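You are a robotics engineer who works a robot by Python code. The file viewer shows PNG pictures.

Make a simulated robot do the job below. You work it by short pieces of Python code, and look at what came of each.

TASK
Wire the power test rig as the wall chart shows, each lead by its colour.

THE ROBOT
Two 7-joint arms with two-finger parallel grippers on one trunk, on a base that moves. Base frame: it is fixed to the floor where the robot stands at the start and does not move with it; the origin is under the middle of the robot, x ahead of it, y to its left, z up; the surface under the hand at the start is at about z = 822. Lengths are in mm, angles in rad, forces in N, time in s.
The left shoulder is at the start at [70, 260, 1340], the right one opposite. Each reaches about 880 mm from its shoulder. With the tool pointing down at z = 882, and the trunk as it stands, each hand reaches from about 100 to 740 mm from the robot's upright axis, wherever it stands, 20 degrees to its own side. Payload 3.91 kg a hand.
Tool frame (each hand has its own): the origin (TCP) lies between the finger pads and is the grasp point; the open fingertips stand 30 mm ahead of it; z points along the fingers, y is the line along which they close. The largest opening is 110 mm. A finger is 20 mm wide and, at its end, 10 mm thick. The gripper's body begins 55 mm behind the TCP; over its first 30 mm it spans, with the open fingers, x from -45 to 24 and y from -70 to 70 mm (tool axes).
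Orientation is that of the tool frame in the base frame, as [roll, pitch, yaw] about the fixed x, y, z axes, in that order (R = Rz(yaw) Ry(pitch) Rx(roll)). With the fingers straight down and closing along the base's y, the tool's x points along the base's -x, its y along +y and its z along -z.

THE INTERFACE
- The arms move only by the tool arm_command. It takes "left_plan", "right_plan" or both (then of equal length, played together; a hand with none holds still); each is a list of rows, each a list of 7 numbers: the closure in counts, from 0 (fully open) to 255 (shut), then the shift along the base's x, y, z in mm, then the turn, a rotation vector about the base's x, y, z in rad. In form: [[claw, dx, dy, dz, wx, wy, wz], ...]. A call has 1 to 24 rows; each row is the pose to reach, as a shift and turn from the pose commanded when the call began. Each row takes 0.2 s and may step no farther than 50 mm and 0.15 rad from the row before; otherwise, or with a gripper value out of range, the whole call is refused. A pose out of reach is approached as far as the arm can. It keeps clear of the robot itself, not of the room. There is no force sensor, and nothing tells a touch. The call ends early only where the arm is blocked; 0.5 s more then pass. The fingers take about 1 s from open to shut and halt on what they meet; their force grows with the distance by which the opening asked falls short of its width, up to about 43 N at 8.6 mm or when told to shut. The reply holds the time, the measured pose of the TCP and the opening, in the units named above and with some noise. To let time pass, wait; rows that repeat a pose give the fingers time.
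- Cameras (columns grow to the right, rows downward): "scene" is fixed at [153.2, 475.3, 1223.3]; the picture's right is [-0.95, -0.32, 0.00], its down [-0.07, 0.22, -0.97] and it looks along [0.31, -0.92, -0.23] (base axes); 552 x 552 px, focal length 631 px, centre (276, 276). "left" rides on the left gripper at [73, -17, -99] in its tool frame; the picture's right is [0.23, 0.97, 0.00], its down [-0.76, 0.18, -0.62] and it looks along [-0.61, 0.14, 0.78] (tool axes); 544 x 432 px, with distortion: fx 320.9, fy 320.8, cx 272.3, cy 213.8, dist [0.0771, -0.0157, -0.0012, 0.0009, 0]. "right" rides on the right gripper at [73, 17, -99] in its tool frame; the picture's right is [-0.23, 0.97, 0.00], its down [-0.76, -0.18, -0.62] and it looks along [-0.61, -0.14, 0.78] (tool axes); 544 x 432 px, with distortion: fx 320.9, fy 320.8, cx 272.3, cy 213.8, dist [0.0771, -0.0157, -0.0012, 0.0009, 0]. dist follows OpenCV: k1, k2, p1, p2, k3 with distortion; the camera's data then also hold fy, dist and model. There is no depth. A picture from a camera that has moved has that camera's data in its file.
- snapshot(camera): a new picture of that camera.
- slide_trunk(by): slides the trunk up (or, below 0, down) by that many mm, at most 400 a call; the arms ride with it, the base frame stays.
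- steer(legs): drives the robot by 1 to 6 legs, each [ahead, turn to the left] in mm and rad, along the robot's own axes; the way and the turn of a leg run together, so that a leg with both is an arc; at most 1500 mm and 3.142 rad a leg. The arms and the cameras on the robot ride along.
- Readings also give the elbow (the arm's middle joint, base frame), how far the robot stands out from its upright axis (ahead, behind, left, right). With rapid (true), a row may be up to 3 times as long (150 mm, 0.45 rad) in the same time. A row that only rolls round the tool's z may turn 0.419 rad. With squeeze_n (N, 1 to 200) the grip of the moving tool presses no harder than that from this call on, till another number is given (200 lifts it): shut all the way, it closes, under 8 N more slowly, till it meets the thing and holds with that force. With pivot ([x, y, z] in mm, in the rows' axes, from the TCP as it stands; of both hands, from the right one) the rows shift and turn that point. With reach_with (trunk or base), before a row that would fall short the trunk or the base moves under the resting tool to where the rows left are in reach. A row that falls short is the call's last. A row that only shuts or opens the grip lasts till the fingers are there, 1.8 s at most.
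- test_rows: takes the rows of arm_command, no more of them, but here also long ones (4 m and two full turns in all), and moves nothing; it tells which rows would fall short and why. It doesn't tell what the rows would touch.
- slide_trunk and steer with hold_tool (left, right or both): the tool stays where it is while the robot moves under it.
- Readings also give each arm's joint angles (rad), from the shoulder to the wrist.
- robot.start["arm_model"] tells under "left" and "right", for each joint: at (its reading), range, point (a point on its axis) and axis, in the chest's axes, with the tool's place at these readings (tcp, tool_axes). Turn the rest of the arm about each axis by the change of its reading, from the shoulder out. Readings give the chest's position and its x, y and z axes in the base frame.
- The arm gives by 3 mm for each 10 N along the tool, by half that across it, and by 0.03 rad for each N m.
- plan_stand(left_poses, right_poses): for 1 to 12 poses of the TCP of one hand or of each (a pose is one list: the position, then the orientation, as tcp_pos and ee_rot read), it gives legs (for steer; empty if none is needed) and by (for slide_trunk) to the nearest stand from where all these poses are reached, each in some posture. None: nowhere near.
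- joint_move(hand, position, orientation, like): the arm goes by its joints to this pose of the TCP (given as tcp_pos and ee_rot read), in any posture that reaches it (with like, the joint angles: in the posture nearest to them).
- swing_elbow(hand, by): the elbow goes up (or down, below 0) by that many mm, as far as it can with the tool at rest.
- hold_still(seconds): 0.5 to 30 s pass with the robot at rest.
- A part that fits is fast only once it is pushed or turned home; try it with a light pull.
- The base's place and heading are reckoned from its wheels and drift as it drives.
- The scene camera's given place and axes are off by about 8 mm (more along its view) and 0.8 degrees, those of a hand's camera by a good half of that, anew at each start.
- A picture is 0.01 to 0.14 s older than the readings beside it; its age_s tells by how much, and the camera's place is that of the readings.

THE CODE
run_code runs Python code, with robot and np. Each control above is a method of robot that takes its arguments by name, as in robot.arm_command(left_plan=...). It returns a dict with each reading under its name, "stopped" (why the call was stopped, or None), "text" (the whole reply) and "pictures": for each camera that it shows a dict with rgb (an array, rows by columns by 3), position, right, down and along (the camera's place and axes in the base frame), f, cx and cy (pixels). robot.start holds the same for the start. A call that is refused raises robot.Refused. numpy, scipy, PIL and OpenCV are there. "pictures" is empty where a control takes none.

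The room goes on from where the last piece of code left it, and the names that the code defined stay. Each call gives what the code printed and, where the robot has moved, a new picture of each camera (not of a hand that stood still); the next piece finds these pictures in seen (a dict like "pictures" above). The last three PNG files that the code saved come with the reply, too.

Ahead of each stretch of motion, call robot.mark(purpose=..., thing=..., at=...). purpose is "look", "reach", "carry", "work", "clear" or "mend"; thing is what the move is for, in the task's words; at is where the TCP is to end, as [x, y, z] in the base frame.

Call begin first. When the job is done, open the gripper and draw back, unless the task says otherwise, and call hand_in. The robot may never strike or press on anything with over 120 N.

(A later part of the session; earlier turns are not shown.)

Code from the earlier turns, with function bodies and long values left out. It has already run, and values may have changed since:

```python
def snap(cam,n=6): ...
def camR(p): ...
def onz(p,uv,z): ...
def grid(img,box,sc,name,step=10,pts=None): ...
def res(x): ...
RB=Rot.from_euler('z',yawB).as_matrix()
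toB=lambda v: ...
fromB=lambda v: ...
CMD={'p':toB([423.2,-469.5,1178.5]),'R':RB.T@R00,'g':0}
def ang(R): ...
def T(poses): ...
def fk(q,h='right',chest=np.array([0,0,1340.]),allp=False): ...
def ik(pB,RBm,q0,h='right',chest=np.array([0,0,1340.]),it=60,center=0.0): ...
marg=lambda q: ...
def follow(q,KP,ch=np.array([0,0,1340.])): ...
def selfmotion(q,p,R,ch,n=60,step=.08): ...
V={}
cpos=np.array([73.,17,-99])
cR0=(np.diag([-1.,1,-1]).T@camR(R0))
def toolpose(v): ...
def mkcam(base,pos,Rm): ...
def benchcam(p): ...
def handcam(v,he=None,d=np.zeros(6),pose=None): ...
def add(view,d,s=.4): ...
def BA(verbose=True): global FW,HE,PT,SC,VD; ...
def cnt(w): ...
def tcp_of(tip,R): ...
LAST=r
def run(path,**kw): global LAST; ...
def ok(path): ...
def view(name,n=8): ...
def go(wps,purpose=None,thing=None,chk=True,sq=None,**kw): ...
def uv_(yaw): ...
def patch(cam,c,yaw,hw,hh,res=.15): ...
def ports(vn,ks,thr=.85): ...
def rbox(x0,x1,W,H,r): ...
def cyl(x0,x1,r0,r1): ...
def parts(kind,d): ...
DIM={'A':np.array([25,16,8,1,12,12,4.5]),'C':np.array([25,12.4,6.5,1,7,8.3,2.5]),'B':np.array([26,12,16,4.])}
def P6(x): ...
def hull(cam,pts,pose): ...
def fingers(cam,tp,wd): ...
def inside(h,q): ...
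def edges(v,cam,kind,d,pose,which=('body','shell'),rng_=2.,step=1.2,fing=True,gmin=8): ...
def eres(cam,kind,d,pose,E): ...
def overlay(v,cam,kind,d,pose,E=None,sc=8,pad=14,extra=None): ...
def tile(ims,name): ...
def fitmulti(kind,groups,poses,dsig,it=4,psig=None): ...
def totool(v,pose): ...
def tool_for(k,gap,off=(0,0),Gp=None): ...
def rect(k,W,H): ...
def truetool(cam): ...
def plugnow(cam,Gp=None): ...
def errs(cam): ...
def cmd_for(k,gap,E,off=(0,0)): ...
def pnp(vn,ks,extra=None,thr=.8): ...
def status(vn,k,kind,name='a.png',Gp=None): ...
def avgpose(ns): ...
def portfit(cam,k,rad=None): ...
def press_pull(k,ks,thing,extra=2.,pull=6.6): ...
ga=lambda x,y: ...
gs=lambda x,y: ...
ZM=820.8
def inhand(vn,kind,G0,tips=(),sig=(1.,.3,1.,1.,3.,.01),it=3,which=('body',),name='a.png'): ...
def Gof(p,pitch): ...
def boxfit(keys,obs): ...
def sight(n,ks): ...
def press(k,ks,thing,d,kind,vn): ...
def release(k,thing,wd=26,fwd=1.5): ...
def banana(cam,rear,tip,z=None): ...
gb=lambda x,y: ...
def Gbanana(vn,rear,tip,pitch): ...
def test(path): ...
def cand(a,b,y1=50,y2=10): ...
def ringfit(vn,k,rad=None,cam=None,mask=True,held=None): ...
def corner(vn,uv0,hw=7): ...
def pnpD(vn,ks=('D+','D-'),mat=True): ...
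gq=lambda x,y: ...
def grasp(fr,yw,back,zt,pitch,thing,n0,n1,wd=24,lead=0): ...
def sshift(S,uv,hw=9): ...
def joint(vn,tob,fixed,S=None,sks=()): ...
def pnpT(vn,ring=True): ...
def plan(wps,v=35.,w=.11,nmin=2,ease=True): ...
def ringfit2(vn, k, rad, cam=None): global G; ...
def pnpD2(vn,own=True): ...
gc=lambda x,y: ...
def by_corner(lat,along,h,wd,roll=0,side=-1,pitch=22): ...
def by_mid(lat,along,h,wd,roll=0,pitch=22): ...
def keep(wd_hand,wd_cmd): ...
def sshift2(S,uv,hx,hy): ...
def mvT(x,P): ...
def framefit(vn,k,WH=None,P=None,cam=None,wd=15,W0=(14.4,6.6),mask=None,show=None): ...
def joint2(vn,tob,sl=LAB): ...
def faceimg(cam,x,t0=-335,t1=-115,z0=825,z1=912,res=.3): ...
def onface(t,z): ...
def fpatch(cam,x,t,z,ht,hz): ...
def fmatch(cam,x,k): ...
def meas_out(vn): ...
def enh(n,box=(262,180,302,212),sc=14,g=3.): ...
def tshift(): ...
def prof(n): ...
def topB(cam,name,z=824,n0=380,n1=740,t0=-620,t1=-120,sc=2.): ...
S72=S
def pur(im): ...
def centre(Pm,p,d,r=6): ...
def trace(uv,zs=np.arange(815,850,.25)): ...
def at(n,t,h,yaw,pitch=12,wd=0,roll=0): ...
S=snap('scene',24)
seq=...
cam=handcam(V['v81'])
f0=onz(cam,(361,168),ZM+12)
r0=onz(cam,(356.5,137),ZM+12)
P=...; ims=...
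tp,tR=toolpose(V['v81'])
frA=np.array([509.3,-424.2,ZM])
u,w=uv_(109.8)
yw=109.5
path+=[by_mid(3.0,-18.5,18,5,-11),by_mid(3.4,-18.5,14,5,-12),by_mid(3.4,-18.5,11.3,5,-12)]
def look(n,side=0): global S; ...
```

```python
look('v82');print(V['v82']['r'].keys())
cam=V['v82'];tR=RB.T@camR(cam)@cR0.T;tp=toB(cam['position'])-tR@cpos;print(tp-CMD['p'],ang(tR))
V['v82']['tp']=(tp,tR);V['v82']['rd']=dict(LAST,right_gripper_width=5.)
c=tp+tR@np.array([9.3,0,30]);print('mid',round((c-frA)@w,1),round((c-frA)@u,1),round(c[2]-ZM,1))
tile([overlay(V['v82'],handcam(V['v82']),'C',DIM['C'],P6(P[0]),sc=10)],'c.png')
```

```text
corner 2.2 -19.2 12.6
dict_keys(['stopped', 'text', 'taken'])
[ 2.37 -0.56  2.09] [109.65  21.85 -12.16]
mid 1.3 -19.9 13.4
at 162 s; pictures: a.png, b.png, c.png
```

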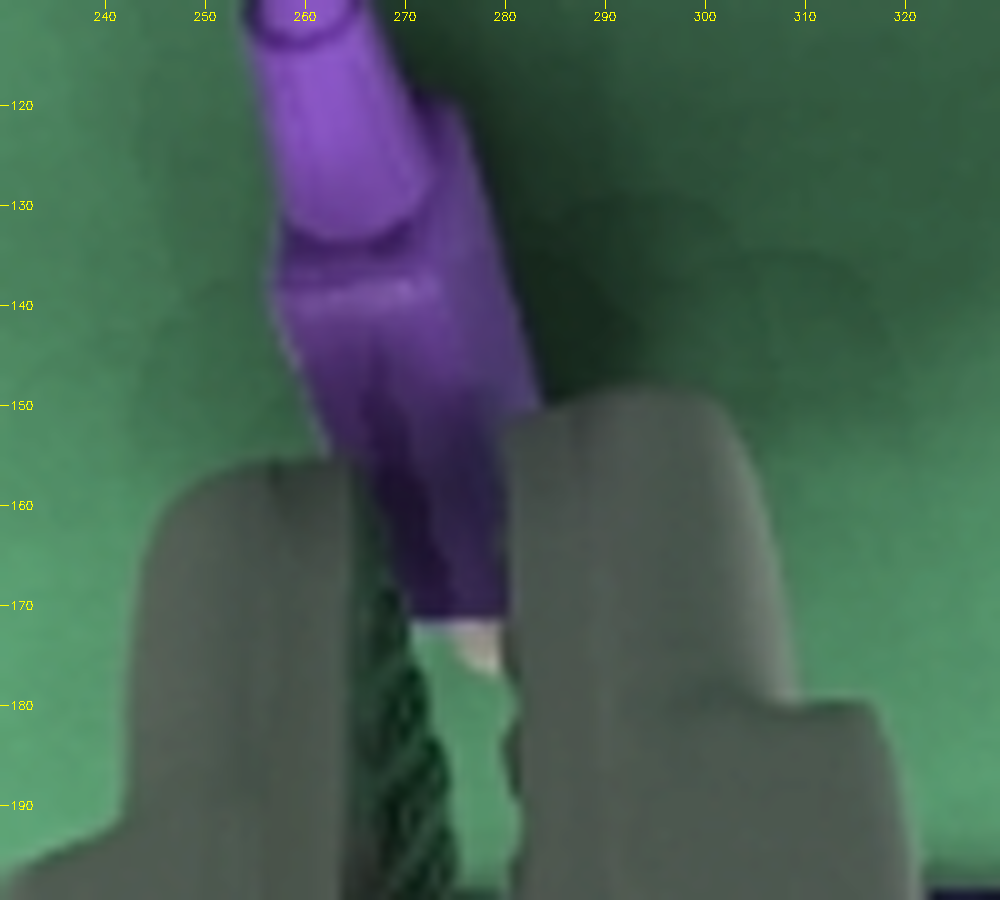

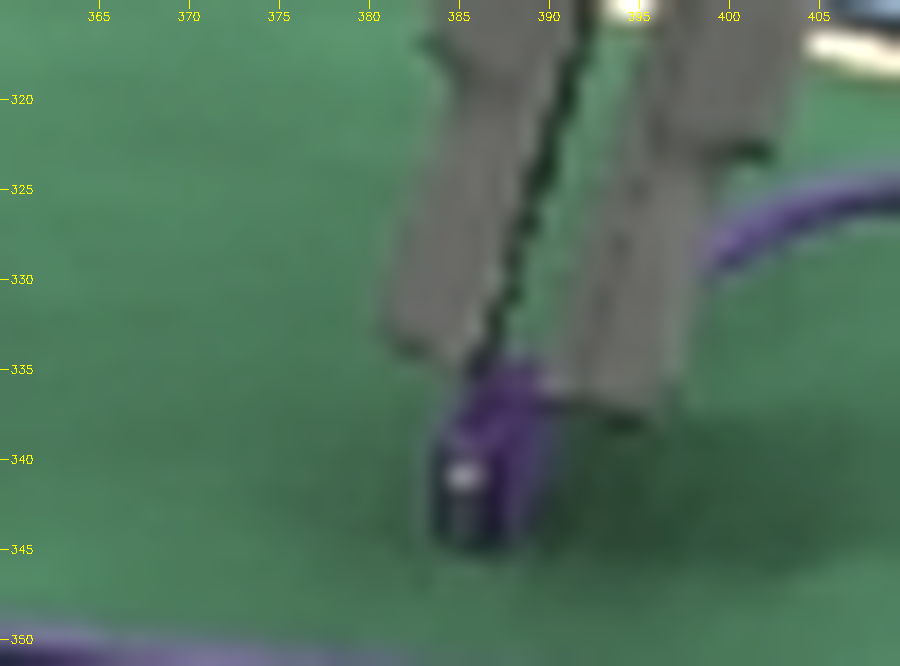

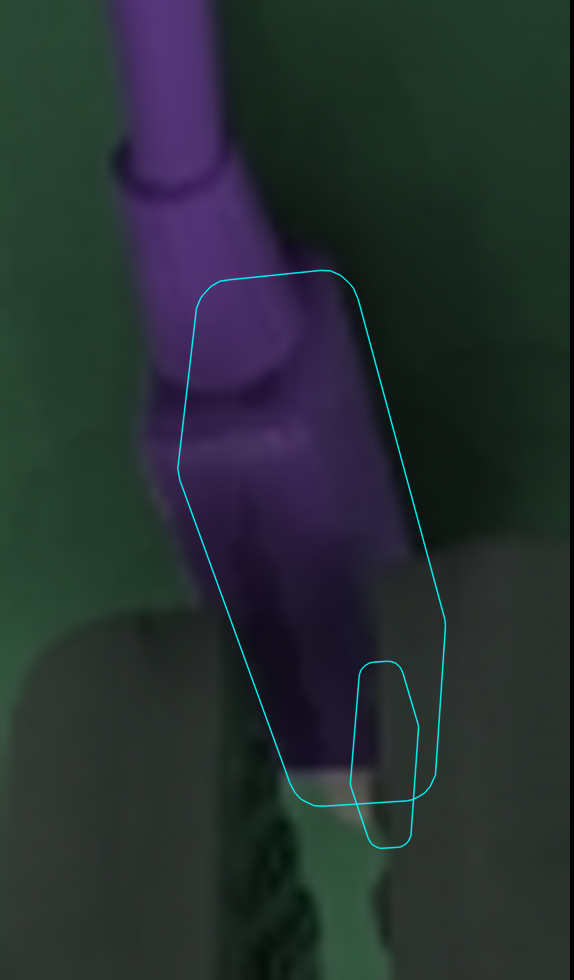

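```python
path=[by_mid(2.6,-18.5,10.6,5,-12),by_mid(0,-18.5,10.4,5,-11),by_mid(-2.7,-18.5,9.8,5,-9),by_mid(-5.0,-18.5,9.2,5,-7)];ok(path)
robot.mark(purpose='work',thing='purple lead, USB-C plug: roll it flat',at=list(map(float,fromB(path[-1][0]))))
run(path);look('v83')
```

```text
t 162.8 tcp [ 519.74 -442.02  864.2 ] err [2.19 1.63 3.13] ang [109.76  21.85  -7.32] w 4.5 q [ 0.46  1.23 -1.27  1.12 -0.67  0.42 -0.14]
corner -7.6 -18.3 12.0
at 163 s; pictures: scene, right, a.png, b.png
```

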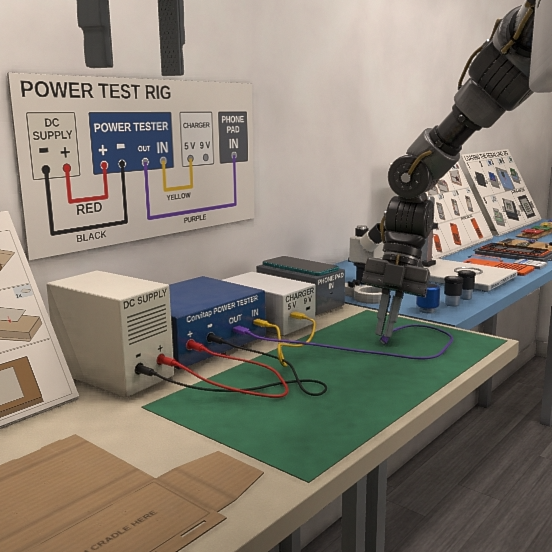

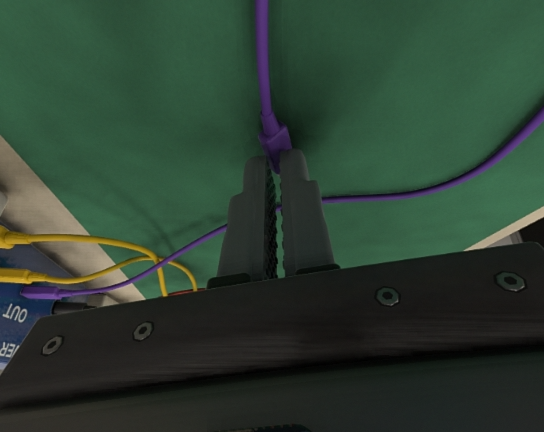

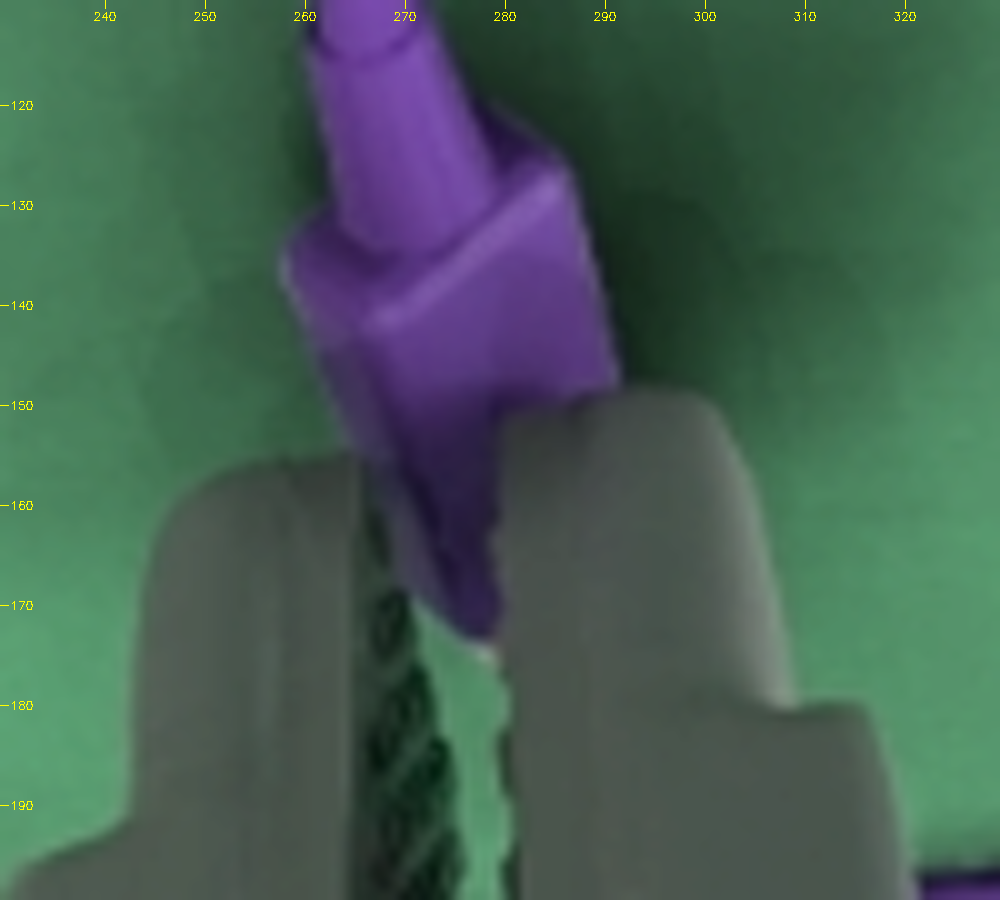

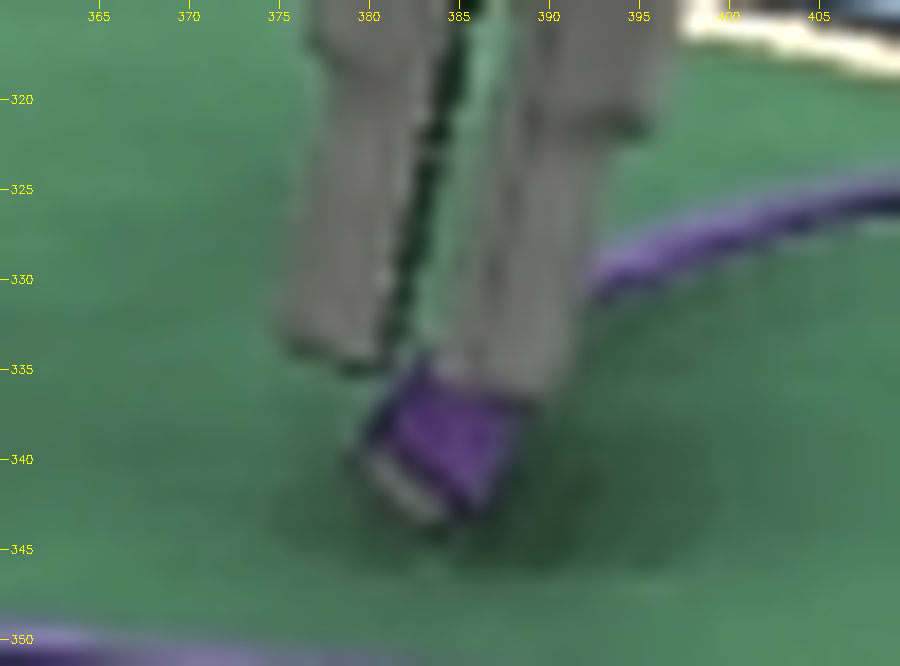

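```python
path=[by_mid(-7.2,-18.5,9.3,5,-5.5),by_mid(-9.4,-18.5,8.6,5,-4),by_mid(-11.2,-18.5,7.6,5,-2.5),by_mid(-12.0,-18.5,6.7,5,-1)];ok(path)
robot.mark(purpose='work',thing='purple lead, USB-C plug: roll it flat',at=list(map(float,fromB(path[-1][0]))))
run(path);look('v84')
```

```text
t 164.0 tcp [ 526.58 -440.02  861.7 ] err [-0.64  0.17  2.91] ang [109.64  21.89  -1.04] w 4.2 q [ 0.6   1.15 -1.35  0.97 -0.85  0.45 -0.19]
corner -11.4 -18.7 9.1
at 164 s; pictures: scene, right, a.png, b.png
```

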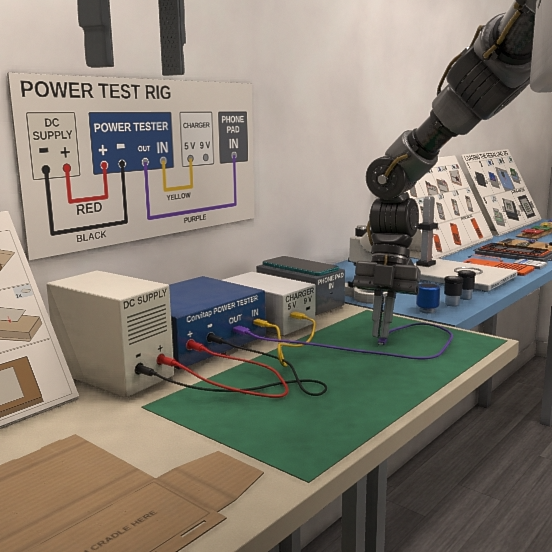

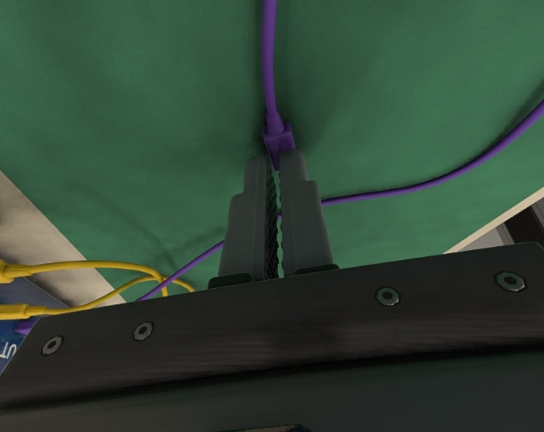

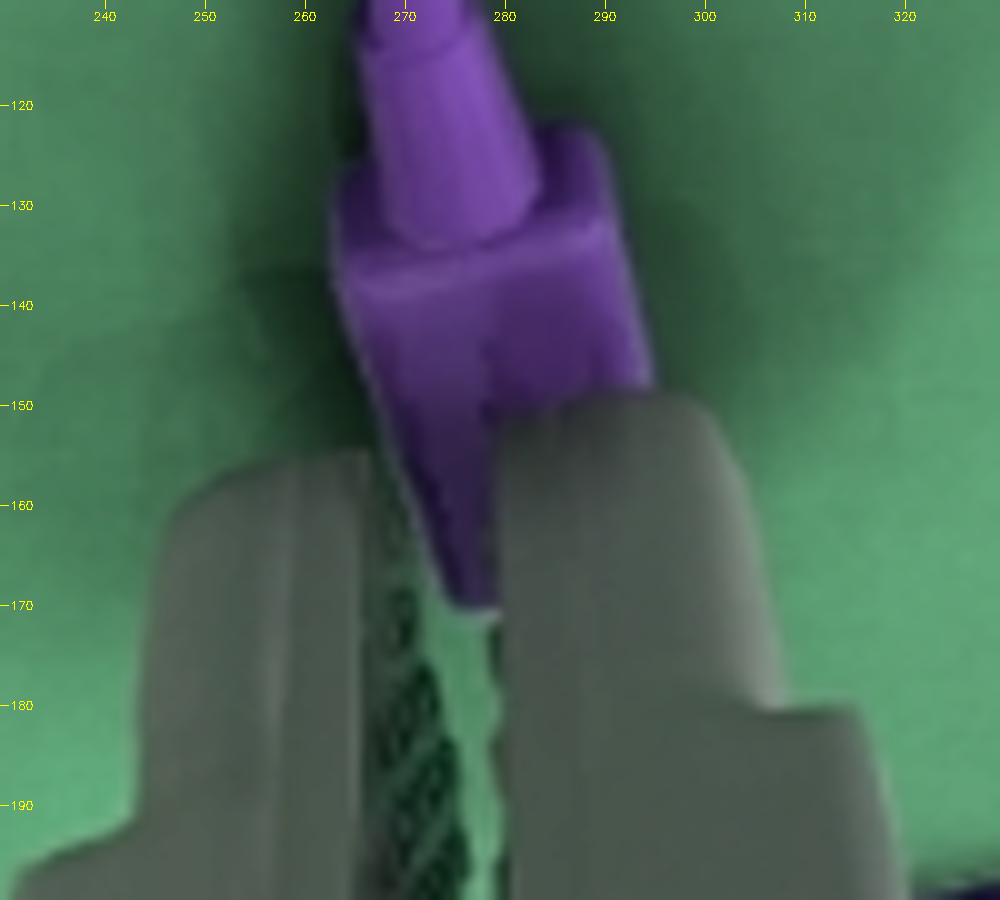

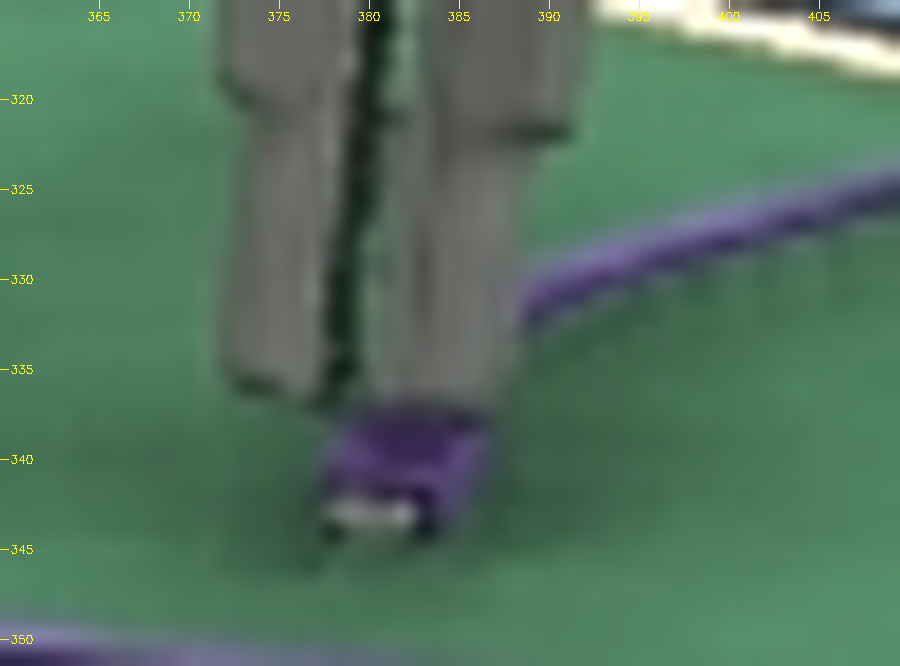

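```python
R=CMD['R'];c=CMD['p']+R@np.array([9.3,2.5,30]);l0,a0=(c-frA)@w,(c-frA)@u;print(l0,a0)
path=[by_corner(l0+.3,a0,hh,wd_,rr,side=1) for hh,wd_,rr in[(7.0,9.5,-1),(7.3,14,-1.5),(7.6,18,-2),(7.8,22,-2.5)]];ok(path)
robot.mark(purpose='reach',thing='purple lead, USB-C plug',at=list(map(float,fromB(path[-1][0]))))
run(path);snap('right',6);look('v85',1)
cam=handcam(V['v85']);V['v85']['rd']=dict(LAST,right_gripper_width=22.)
f0=frA-w*8.5
d,P,ims=fitmulti('C',[['v85']],[[f0[0],f0[1]-1.5,ZM+3.8,107,0,0]],np.full(len(DIM['C']),.05),it=5,psig=[3,3,.3,5,1,1.]);print(P);tile(ims,'c.png')
```

```text
-9.500415026271073 -18.486912084077986
t 165.1 tcp [ 532.62 -437.9   862.3 ] err [-1.54 -0.17  1.95] ang [109.69  21.96  -2.32] w 22.6 q [ 0.6   1.15 -1.34  0.97 -0.84  0.45 -0.19]
corner -7.8 -18.6 9.3
[[ 517.26 -423.11  824.66  107.98   -2.      0.4 ]]
at 165 s; pictures: scene, right, a.png, b.png, c.png
```

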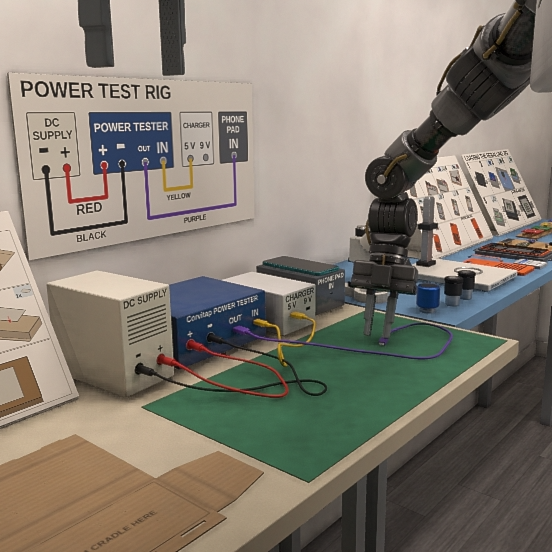

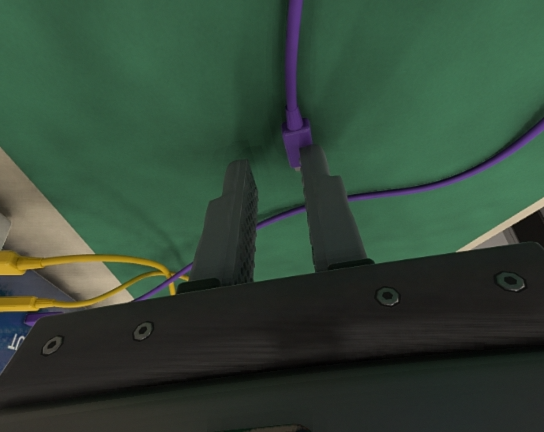

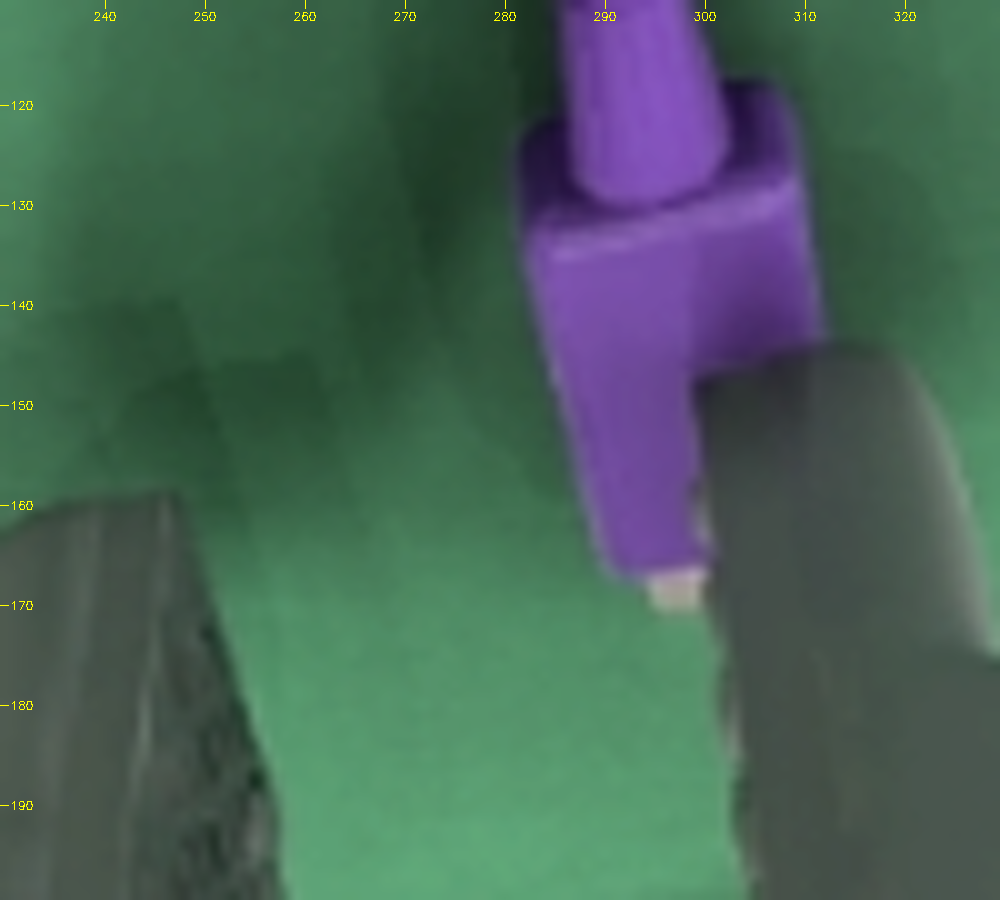

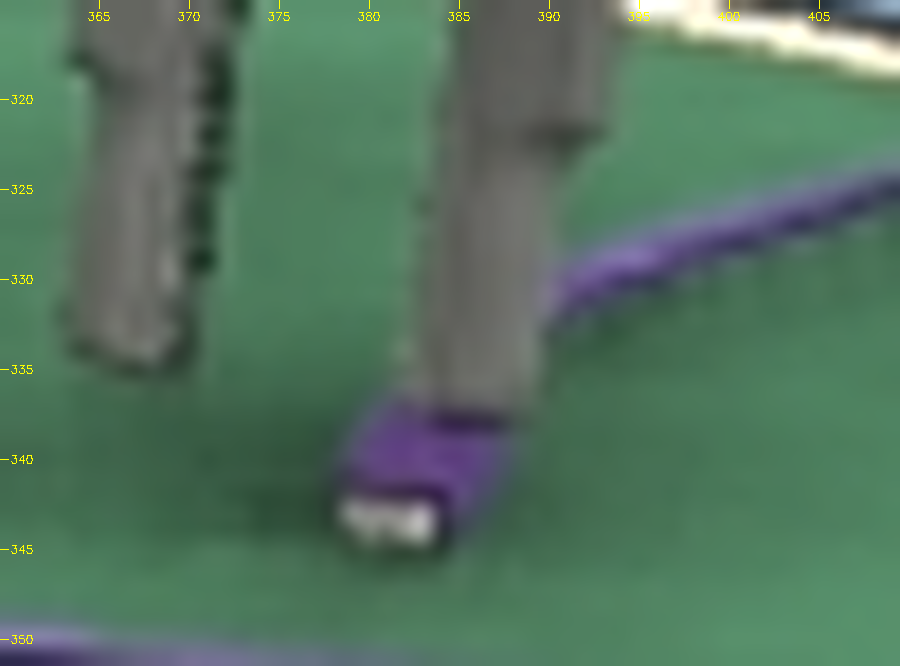

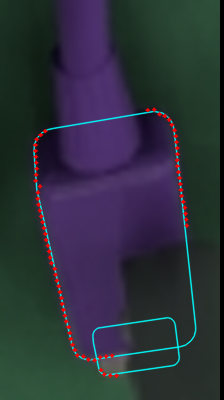

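```python
frA=np.array([517.26,-423.11,ZM]);yw=108.3;u,w=uv_(yw)
c=CMD['p']+CMD['R']@np.array([9.3,11,30]);print('cmd corner',(c-frA)@w,(c-frA)@u,c[2]-ZM)
r1=by_corner(11.0,-21.0,15.8,22,-6,side=1);r2=by_corner(11.8,-22.5,1.5,22,-10,side=1)
path=[r1,r2,(r2[0],r2[1],255)];ok(path)
robot.mark(purpose='reach',thing='purple lead, USB-C plug',at=list(map(float,fromB(r2[0]))))
run(path);snap('right',4);look('v86')
```

```text
cmd corner -1.7815146367901076 -16.775232113603114 7.7999999999999545
t 166.7 tcp [ 517.58 -449.19  854.9 ] err [-1.49 -0.22 -0.13] ang [108.48  21.66  -9.95] w 6.6 q [ 0.38  1.23 -1.23  1.11 -0.58  0.43 -0.13]
corner 1.5 -22.1 3.2
at 167 s; pictures: scene, right, a.png, b.png
```

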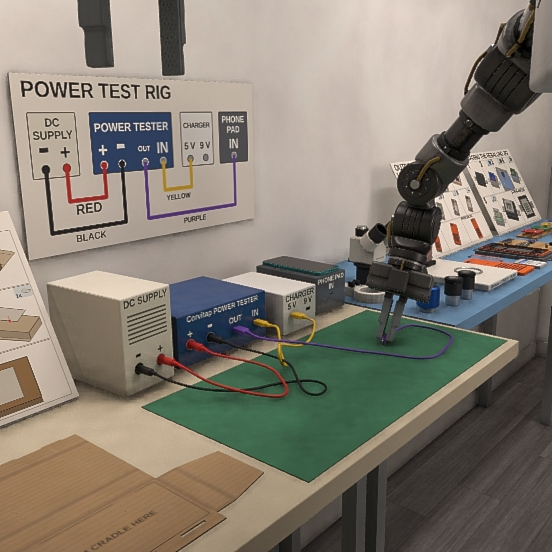

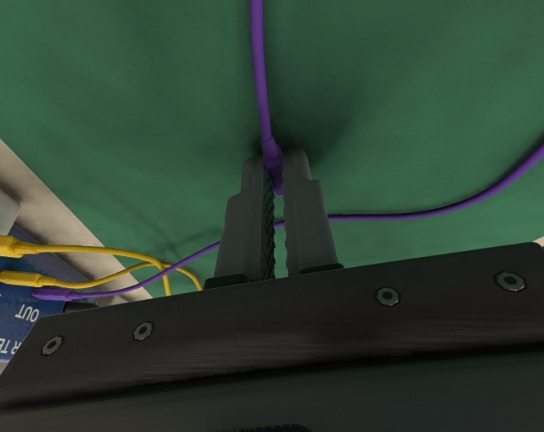

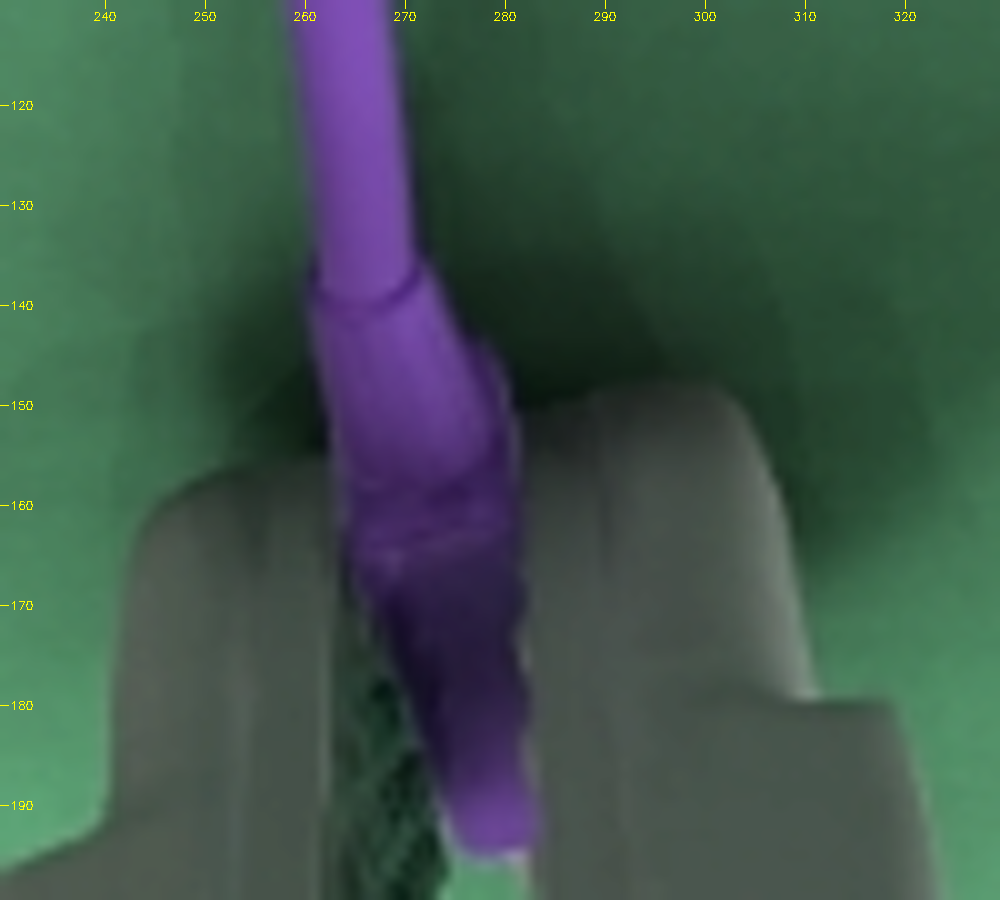

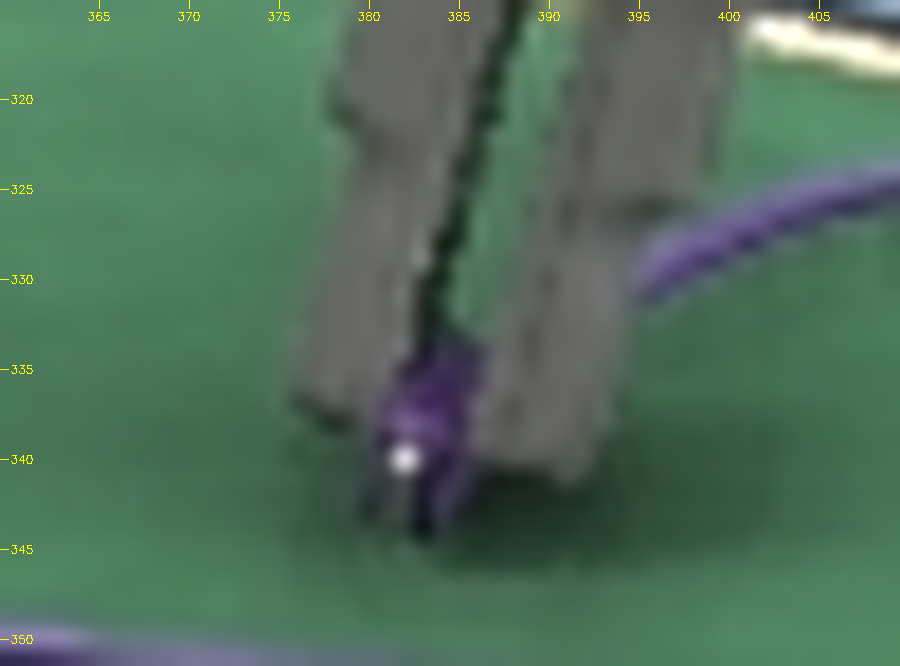

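```python
S=snap('scene',24);Sc=dict(SC);Sc['rgb']=S['rgb']
grid(S72['rgb'],(300,210,500,345),6,'a.png')
grid(V['v76']['rgb'],(0,130,240,350),4,'b.png')
cam=handcam(V['v76'])
for z in(780,790,800,810,820):print(z,onz(cam,(45,212),z).round(),onz(SC,(428,310),z).round(),'|',onz(cam,(78,38),z).round(),onz(SC,(455,327),z).round())
```

```text
780 [ 602. -705.  780.] [ 611. -783.  780.] | [ 485. -633.  780.] [ 510. -708.  780.]
790 [ 590. -695.  790.] [ 596. -753.  790.] | [ 481. -628.  790.] [ 498. -680.  790.]
800 [ 578. -686.  800.] [ 582. -724.  800.] | [ 477. -623.  800.] [ 485. -652.  800.]
810 [ 566. -676.  810.] [ 567. -694.  810.] | [ 473. -618.  810.] [ 473. -625.  810.]
820 [ 555. -667.  820.] [ 552. -665.  820.] | [ 469. -614.  820.] [ 461. -597.  820.]
at 167 s; pictures: a.png, b.png
```

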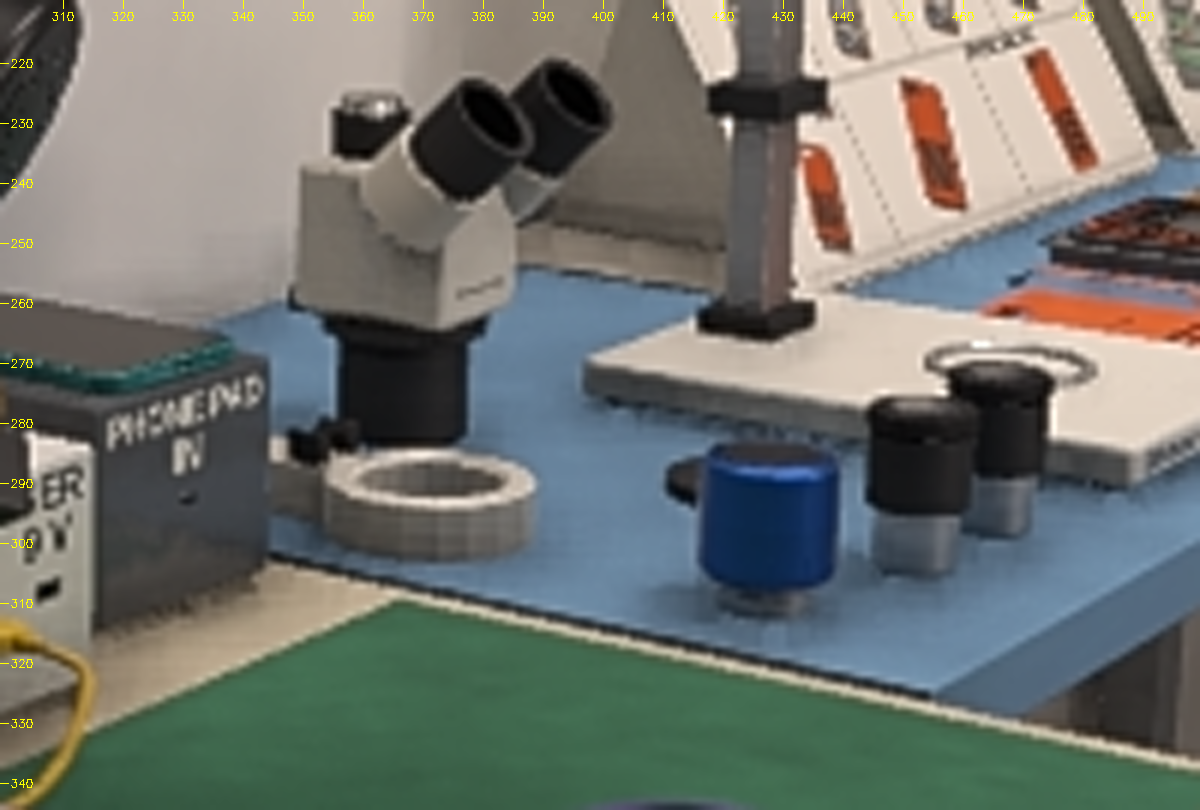

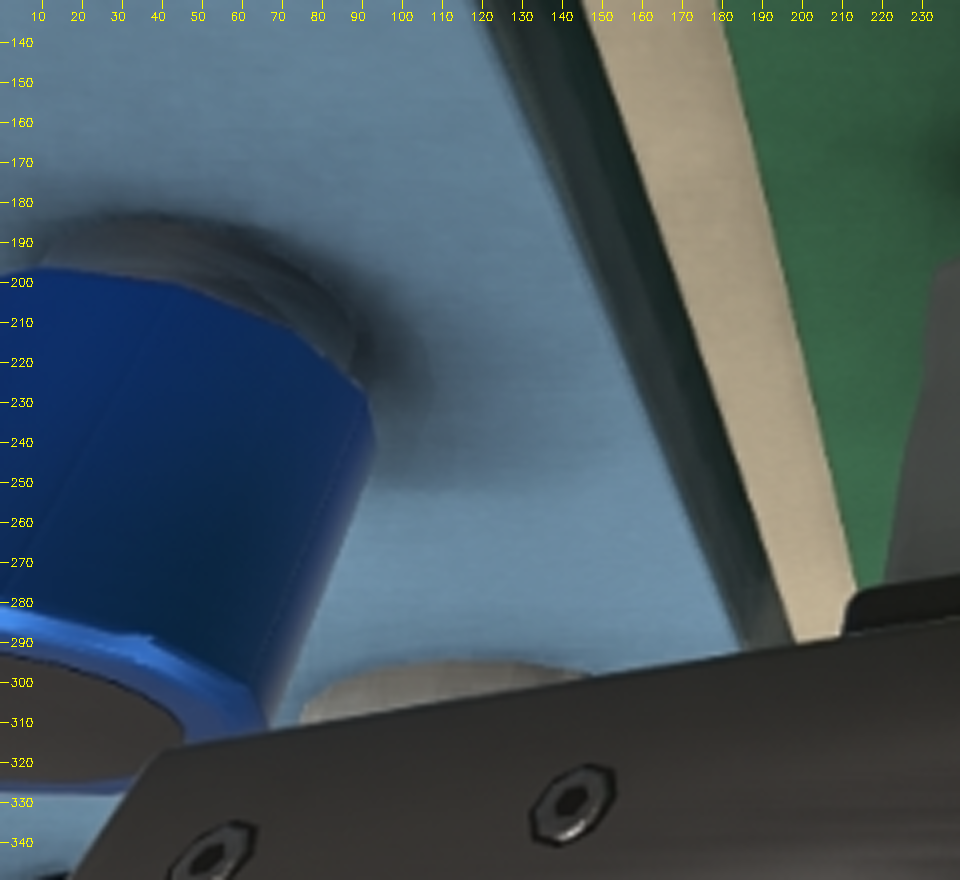

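```python
wps=[at(530,-443,24,102,22,roll=2),at(555,-458,52,78,22,roll=30),at(585,-474,64,48,22,roll=52),at(612,-486,50,20,22,roll=50),at(620,-489,24,13,22,roll=33),at(620,-489,11,12,22,roll=22)]
path=plan(wps);print(len(path),test(path))
def lowest(p,R):
    B=np.array([[x,y,z] for x in(-45,24) for y in(-70,70) for z in(-55,-85)]+[[x,y,-99] for x in(50,95) for y in(-10,45)]);W=p+B@R.T;return W[W[:,2].argmin()].round()
print([lowest(p,R) for p,R,_ in path[::3]])
```

```text
24 (24, 'right hand would fall short: row 9, 10, 11, 12, 13, 14, 15, 16, 17, 18, 19, 20, 21, 22 (row 9: the arm is stretched; short by 7.0 mm and 0.087 rad; another posture of the arm reaches the last pose; with reach_with the robot looks for a place from which the rows are in reach)')
[array([ 465., -512.,  897.]), array([ 620., -490.,  911.]), array([ 634., -516.,  904.]), array([ 637., -546.,  890.]), array([ 625., -575.,  873.]), array([ 606., -594.,  867.]), array([ 592., -597.,  862.]), array([ 588., -594.,  866.])]
at 167 s; pictures: scene
```

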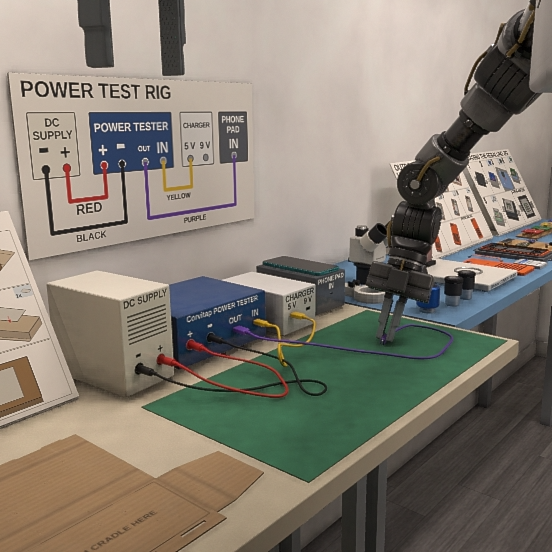

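```python
for r in(45,38,30,20):
    wps=[at(530,-443,24,102,22,roll=-2),at(555,-458,46,78,22,roll=r*.35),at(585,-474,56,48,22,roll=r*.8),at(612,-486,46,20,22,roll=r),at(620,-489,24,13,22,roll=min(r,33)),at(620,-489,11,12,22,roll=min(r,22))]
    print(r,test(plan(wps)))
print(LAST['text'][:1500])
```

```text
45 (23, 'right hand would fall short: row 11, 12, 13, 14, 15, 16, 17, 18, 19, 20 (row 11: the arm is stretched; short by 6.0 mm and 0.07 rad; another posture of the arm reaches the last pose; with reach_with the robot looks for a place from which the rows are in reach)')
38 (20, 'right hand would fall short: row 11, 12, 13, 14, 15, 16, 17 (row 11: the arm is stretched; short by 4.0 mm and 0.035 rad; another posture of the arm reaches the last pose; with reach_with the robot looks for a place from which the rows are in reach)')
30 (19, 'every row is in reach')
20 (17, 'every row is in reach')
t: 166.7
left_tcp_pos: [455.3, -32.7, 1288.4]
left_ee_rot: [3.141, 0.0, -3.141]
left_gripper_width: 110.1
left_joint angles: [2.365, -0.183, -2.22, 1.737, -0.646, 0.649, -2.744]
left_elbow: [342.4, 168.1, 1671.4]
right_tcp_pos: [320.6, -605.7, 854.9]
right_ee_rot: [-2.955, 0.372, -1.549]
right_gripper_width: 6.6
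right_joint angles: [0.384, 1.232, -1.23, 1.11, -0.576, 0.435, -0.131]
right_elbow: [135.7, -605.7, 1281.1]
right joints allow a turn about the tool's z of: [4.014, -3.316]
trunk travel left (down, up): [-930.0, 10.0]
robot x, y, heading: [2.2, 3.1, 0.001]
stands out: [508.0, 284.0, 327.0, 740.0]
chest position: [-0.2, 0.8, 1420.3]
chest axes: [[1.0, -0.0001, 0.0], [0.0001, 1.0, -0.0002], [0.0, 0.0002, 1.0]]
at 167 s; pictures: scene
```

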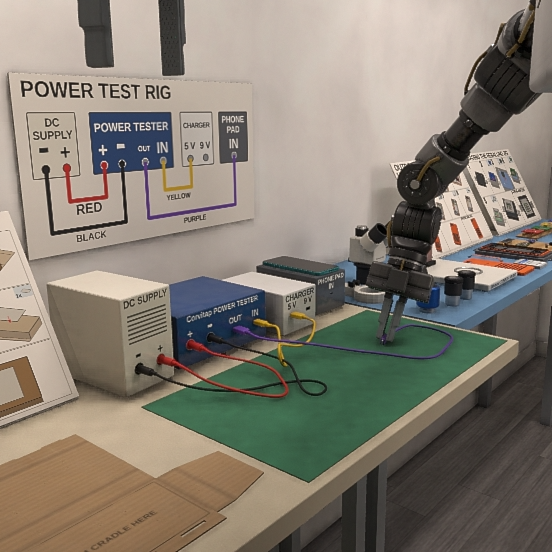

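```python
frA=frA+w*1.0;yw=108.4;u,w=uv_(yw)
p0,R0_=CMD['p'].copy(),CMD['R']
path=[(p0,R0_,cnt(13)),by_mid(1.2,-22,10,13,-10),by_mid(2.4,-22,17,12,-11),by_mid(2.8,-22,17.5,5,-12)]
ok(path);robot.mark(purpose='mend',thing='purple lead, USB-C plug: roll it flat',at=list(map(float,fromB(by_mid(2.6,-22,10.8,5,-12)[0]))))
run(path);snap('right',8);look('v87')
V['v87']['rd']=dict(LAST,right_gripper_width=5.)
d,P,ims=fitmulti('C',[['v87']],[[frA[0],frA[1],ZM+6.1,108,0,90]],np.full(len(DIM['C']),.05),it=5,psig=[3,3,.3,3,1,1.]);print(P);tile(ims,'c.png')
```

```text
t 168.9 tcp [ 515.88 -448.66  868.6 ] err [ 0.63  1.05 -0.32] ang [108.24  22.05 -11.96] w 5.5 q [ 0.34  1.28 -1.2   1.19 -0.52  0.42 -0.1 ]
corner 1.3 -22.0 16.6
[[ 518.19 -424.01  826.83  106.52   -1.57   90.05]]
at 169 s; pictures: scene, right, a.png, b.png, c.png
```

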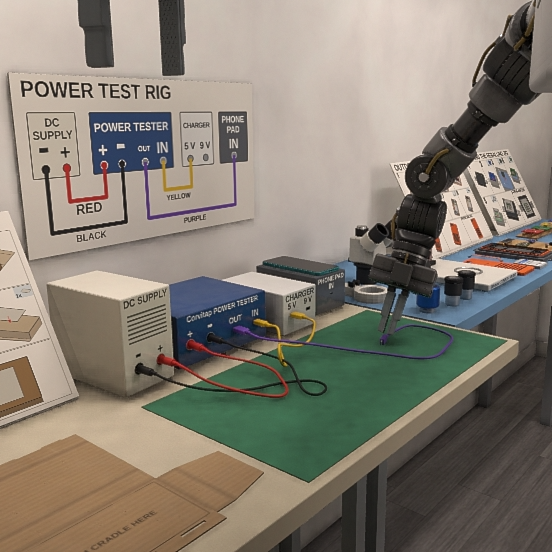

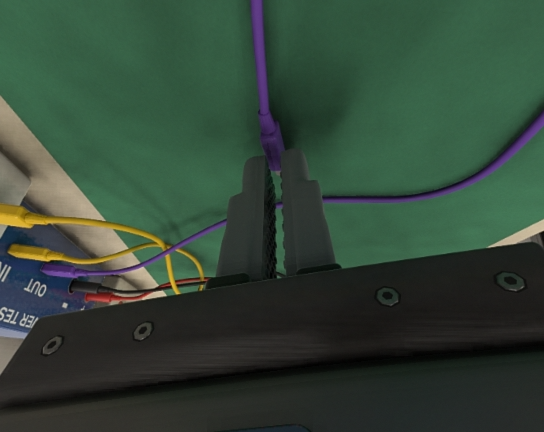

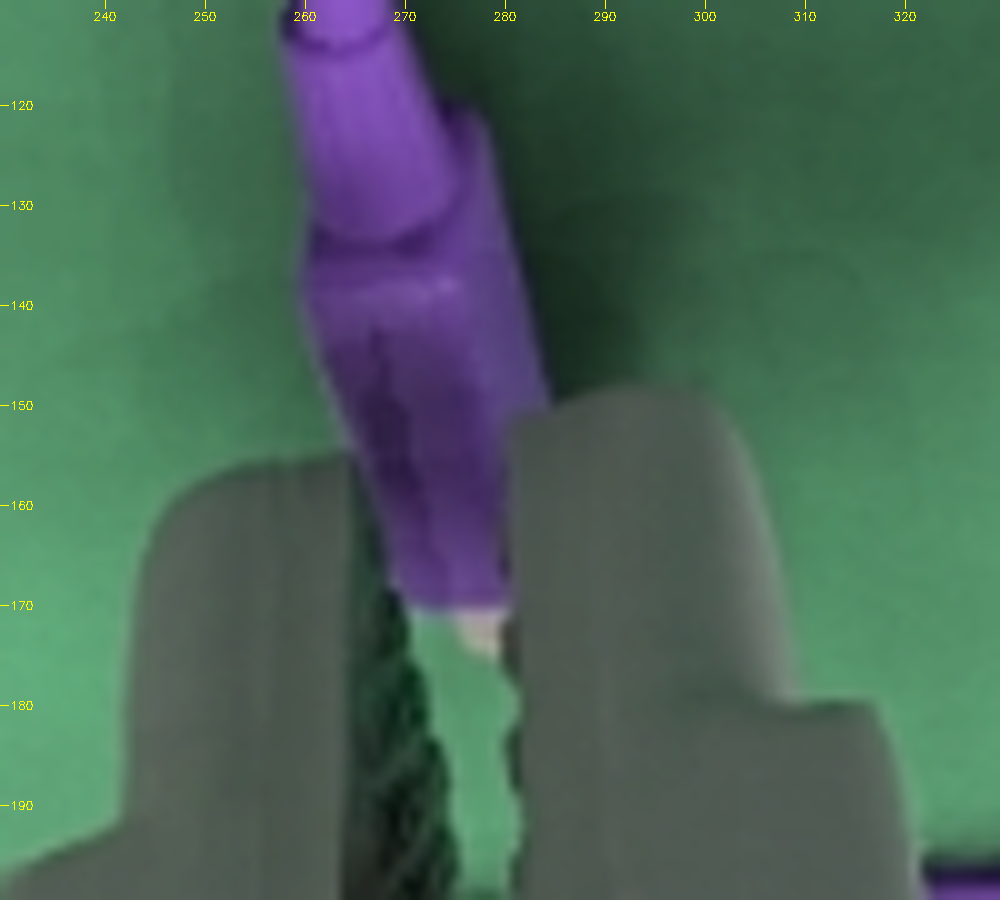

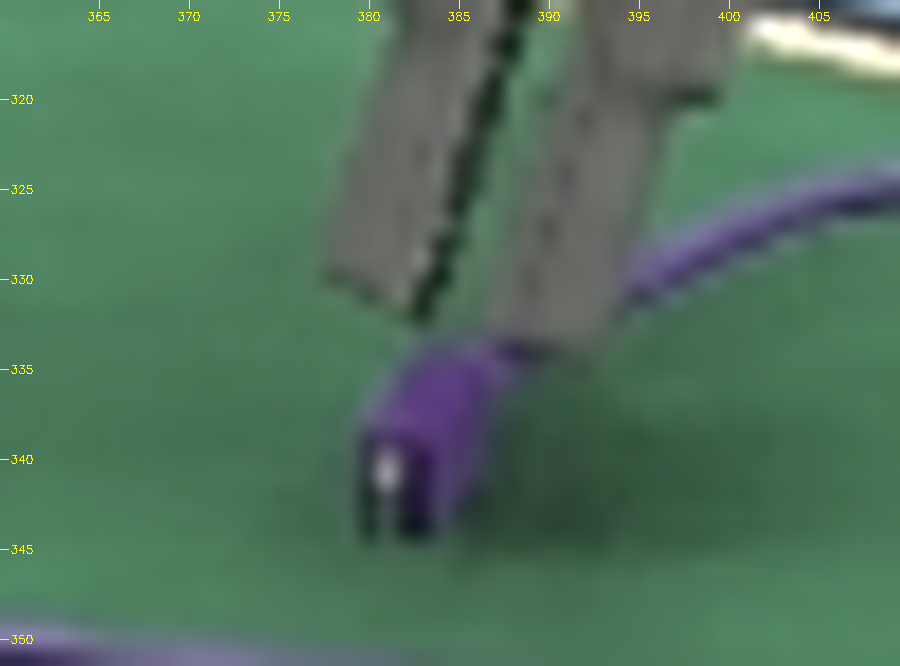

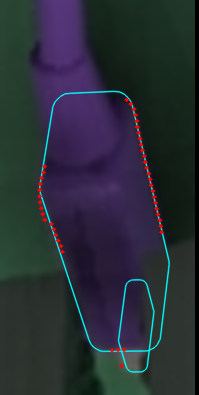

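```python
yw=107.5
seq=[(2.4,13,-12),(2.0,10.8,-12),(0.8,10.5,-12),(-1.7,10.4,-11),(-4.3,9.9,-9),(-6.6,9.5,-7),(-8.8,9.3,-5.5),(-11,8.6,-4),(-12.8,7.6,-3),(-13.6,7.0,-2.5)]
path=[by_mid(a,-22,h_,5,r) for a,h_,r in seq];ok(path)
robot.mark(purpose='work',thing='purple lead, USB-C plug: roll it flat',at=list(map(float,fromB(path[-1][0]))))
run(path);look('v88')
```

```text
t 171.3 tcp [ 533.44 -443.9   860.7 ] err [-2.2  -0.99  1.63] ang [107.42  21.91  -2.42] w 4.3 q [ 0.57  1.15 -1.31  0.96 -0.83  0.45 -0.17]
corner -11.1 -21.9 8.9
at 171 s; pictures: scene, right, a.png, b.png
```

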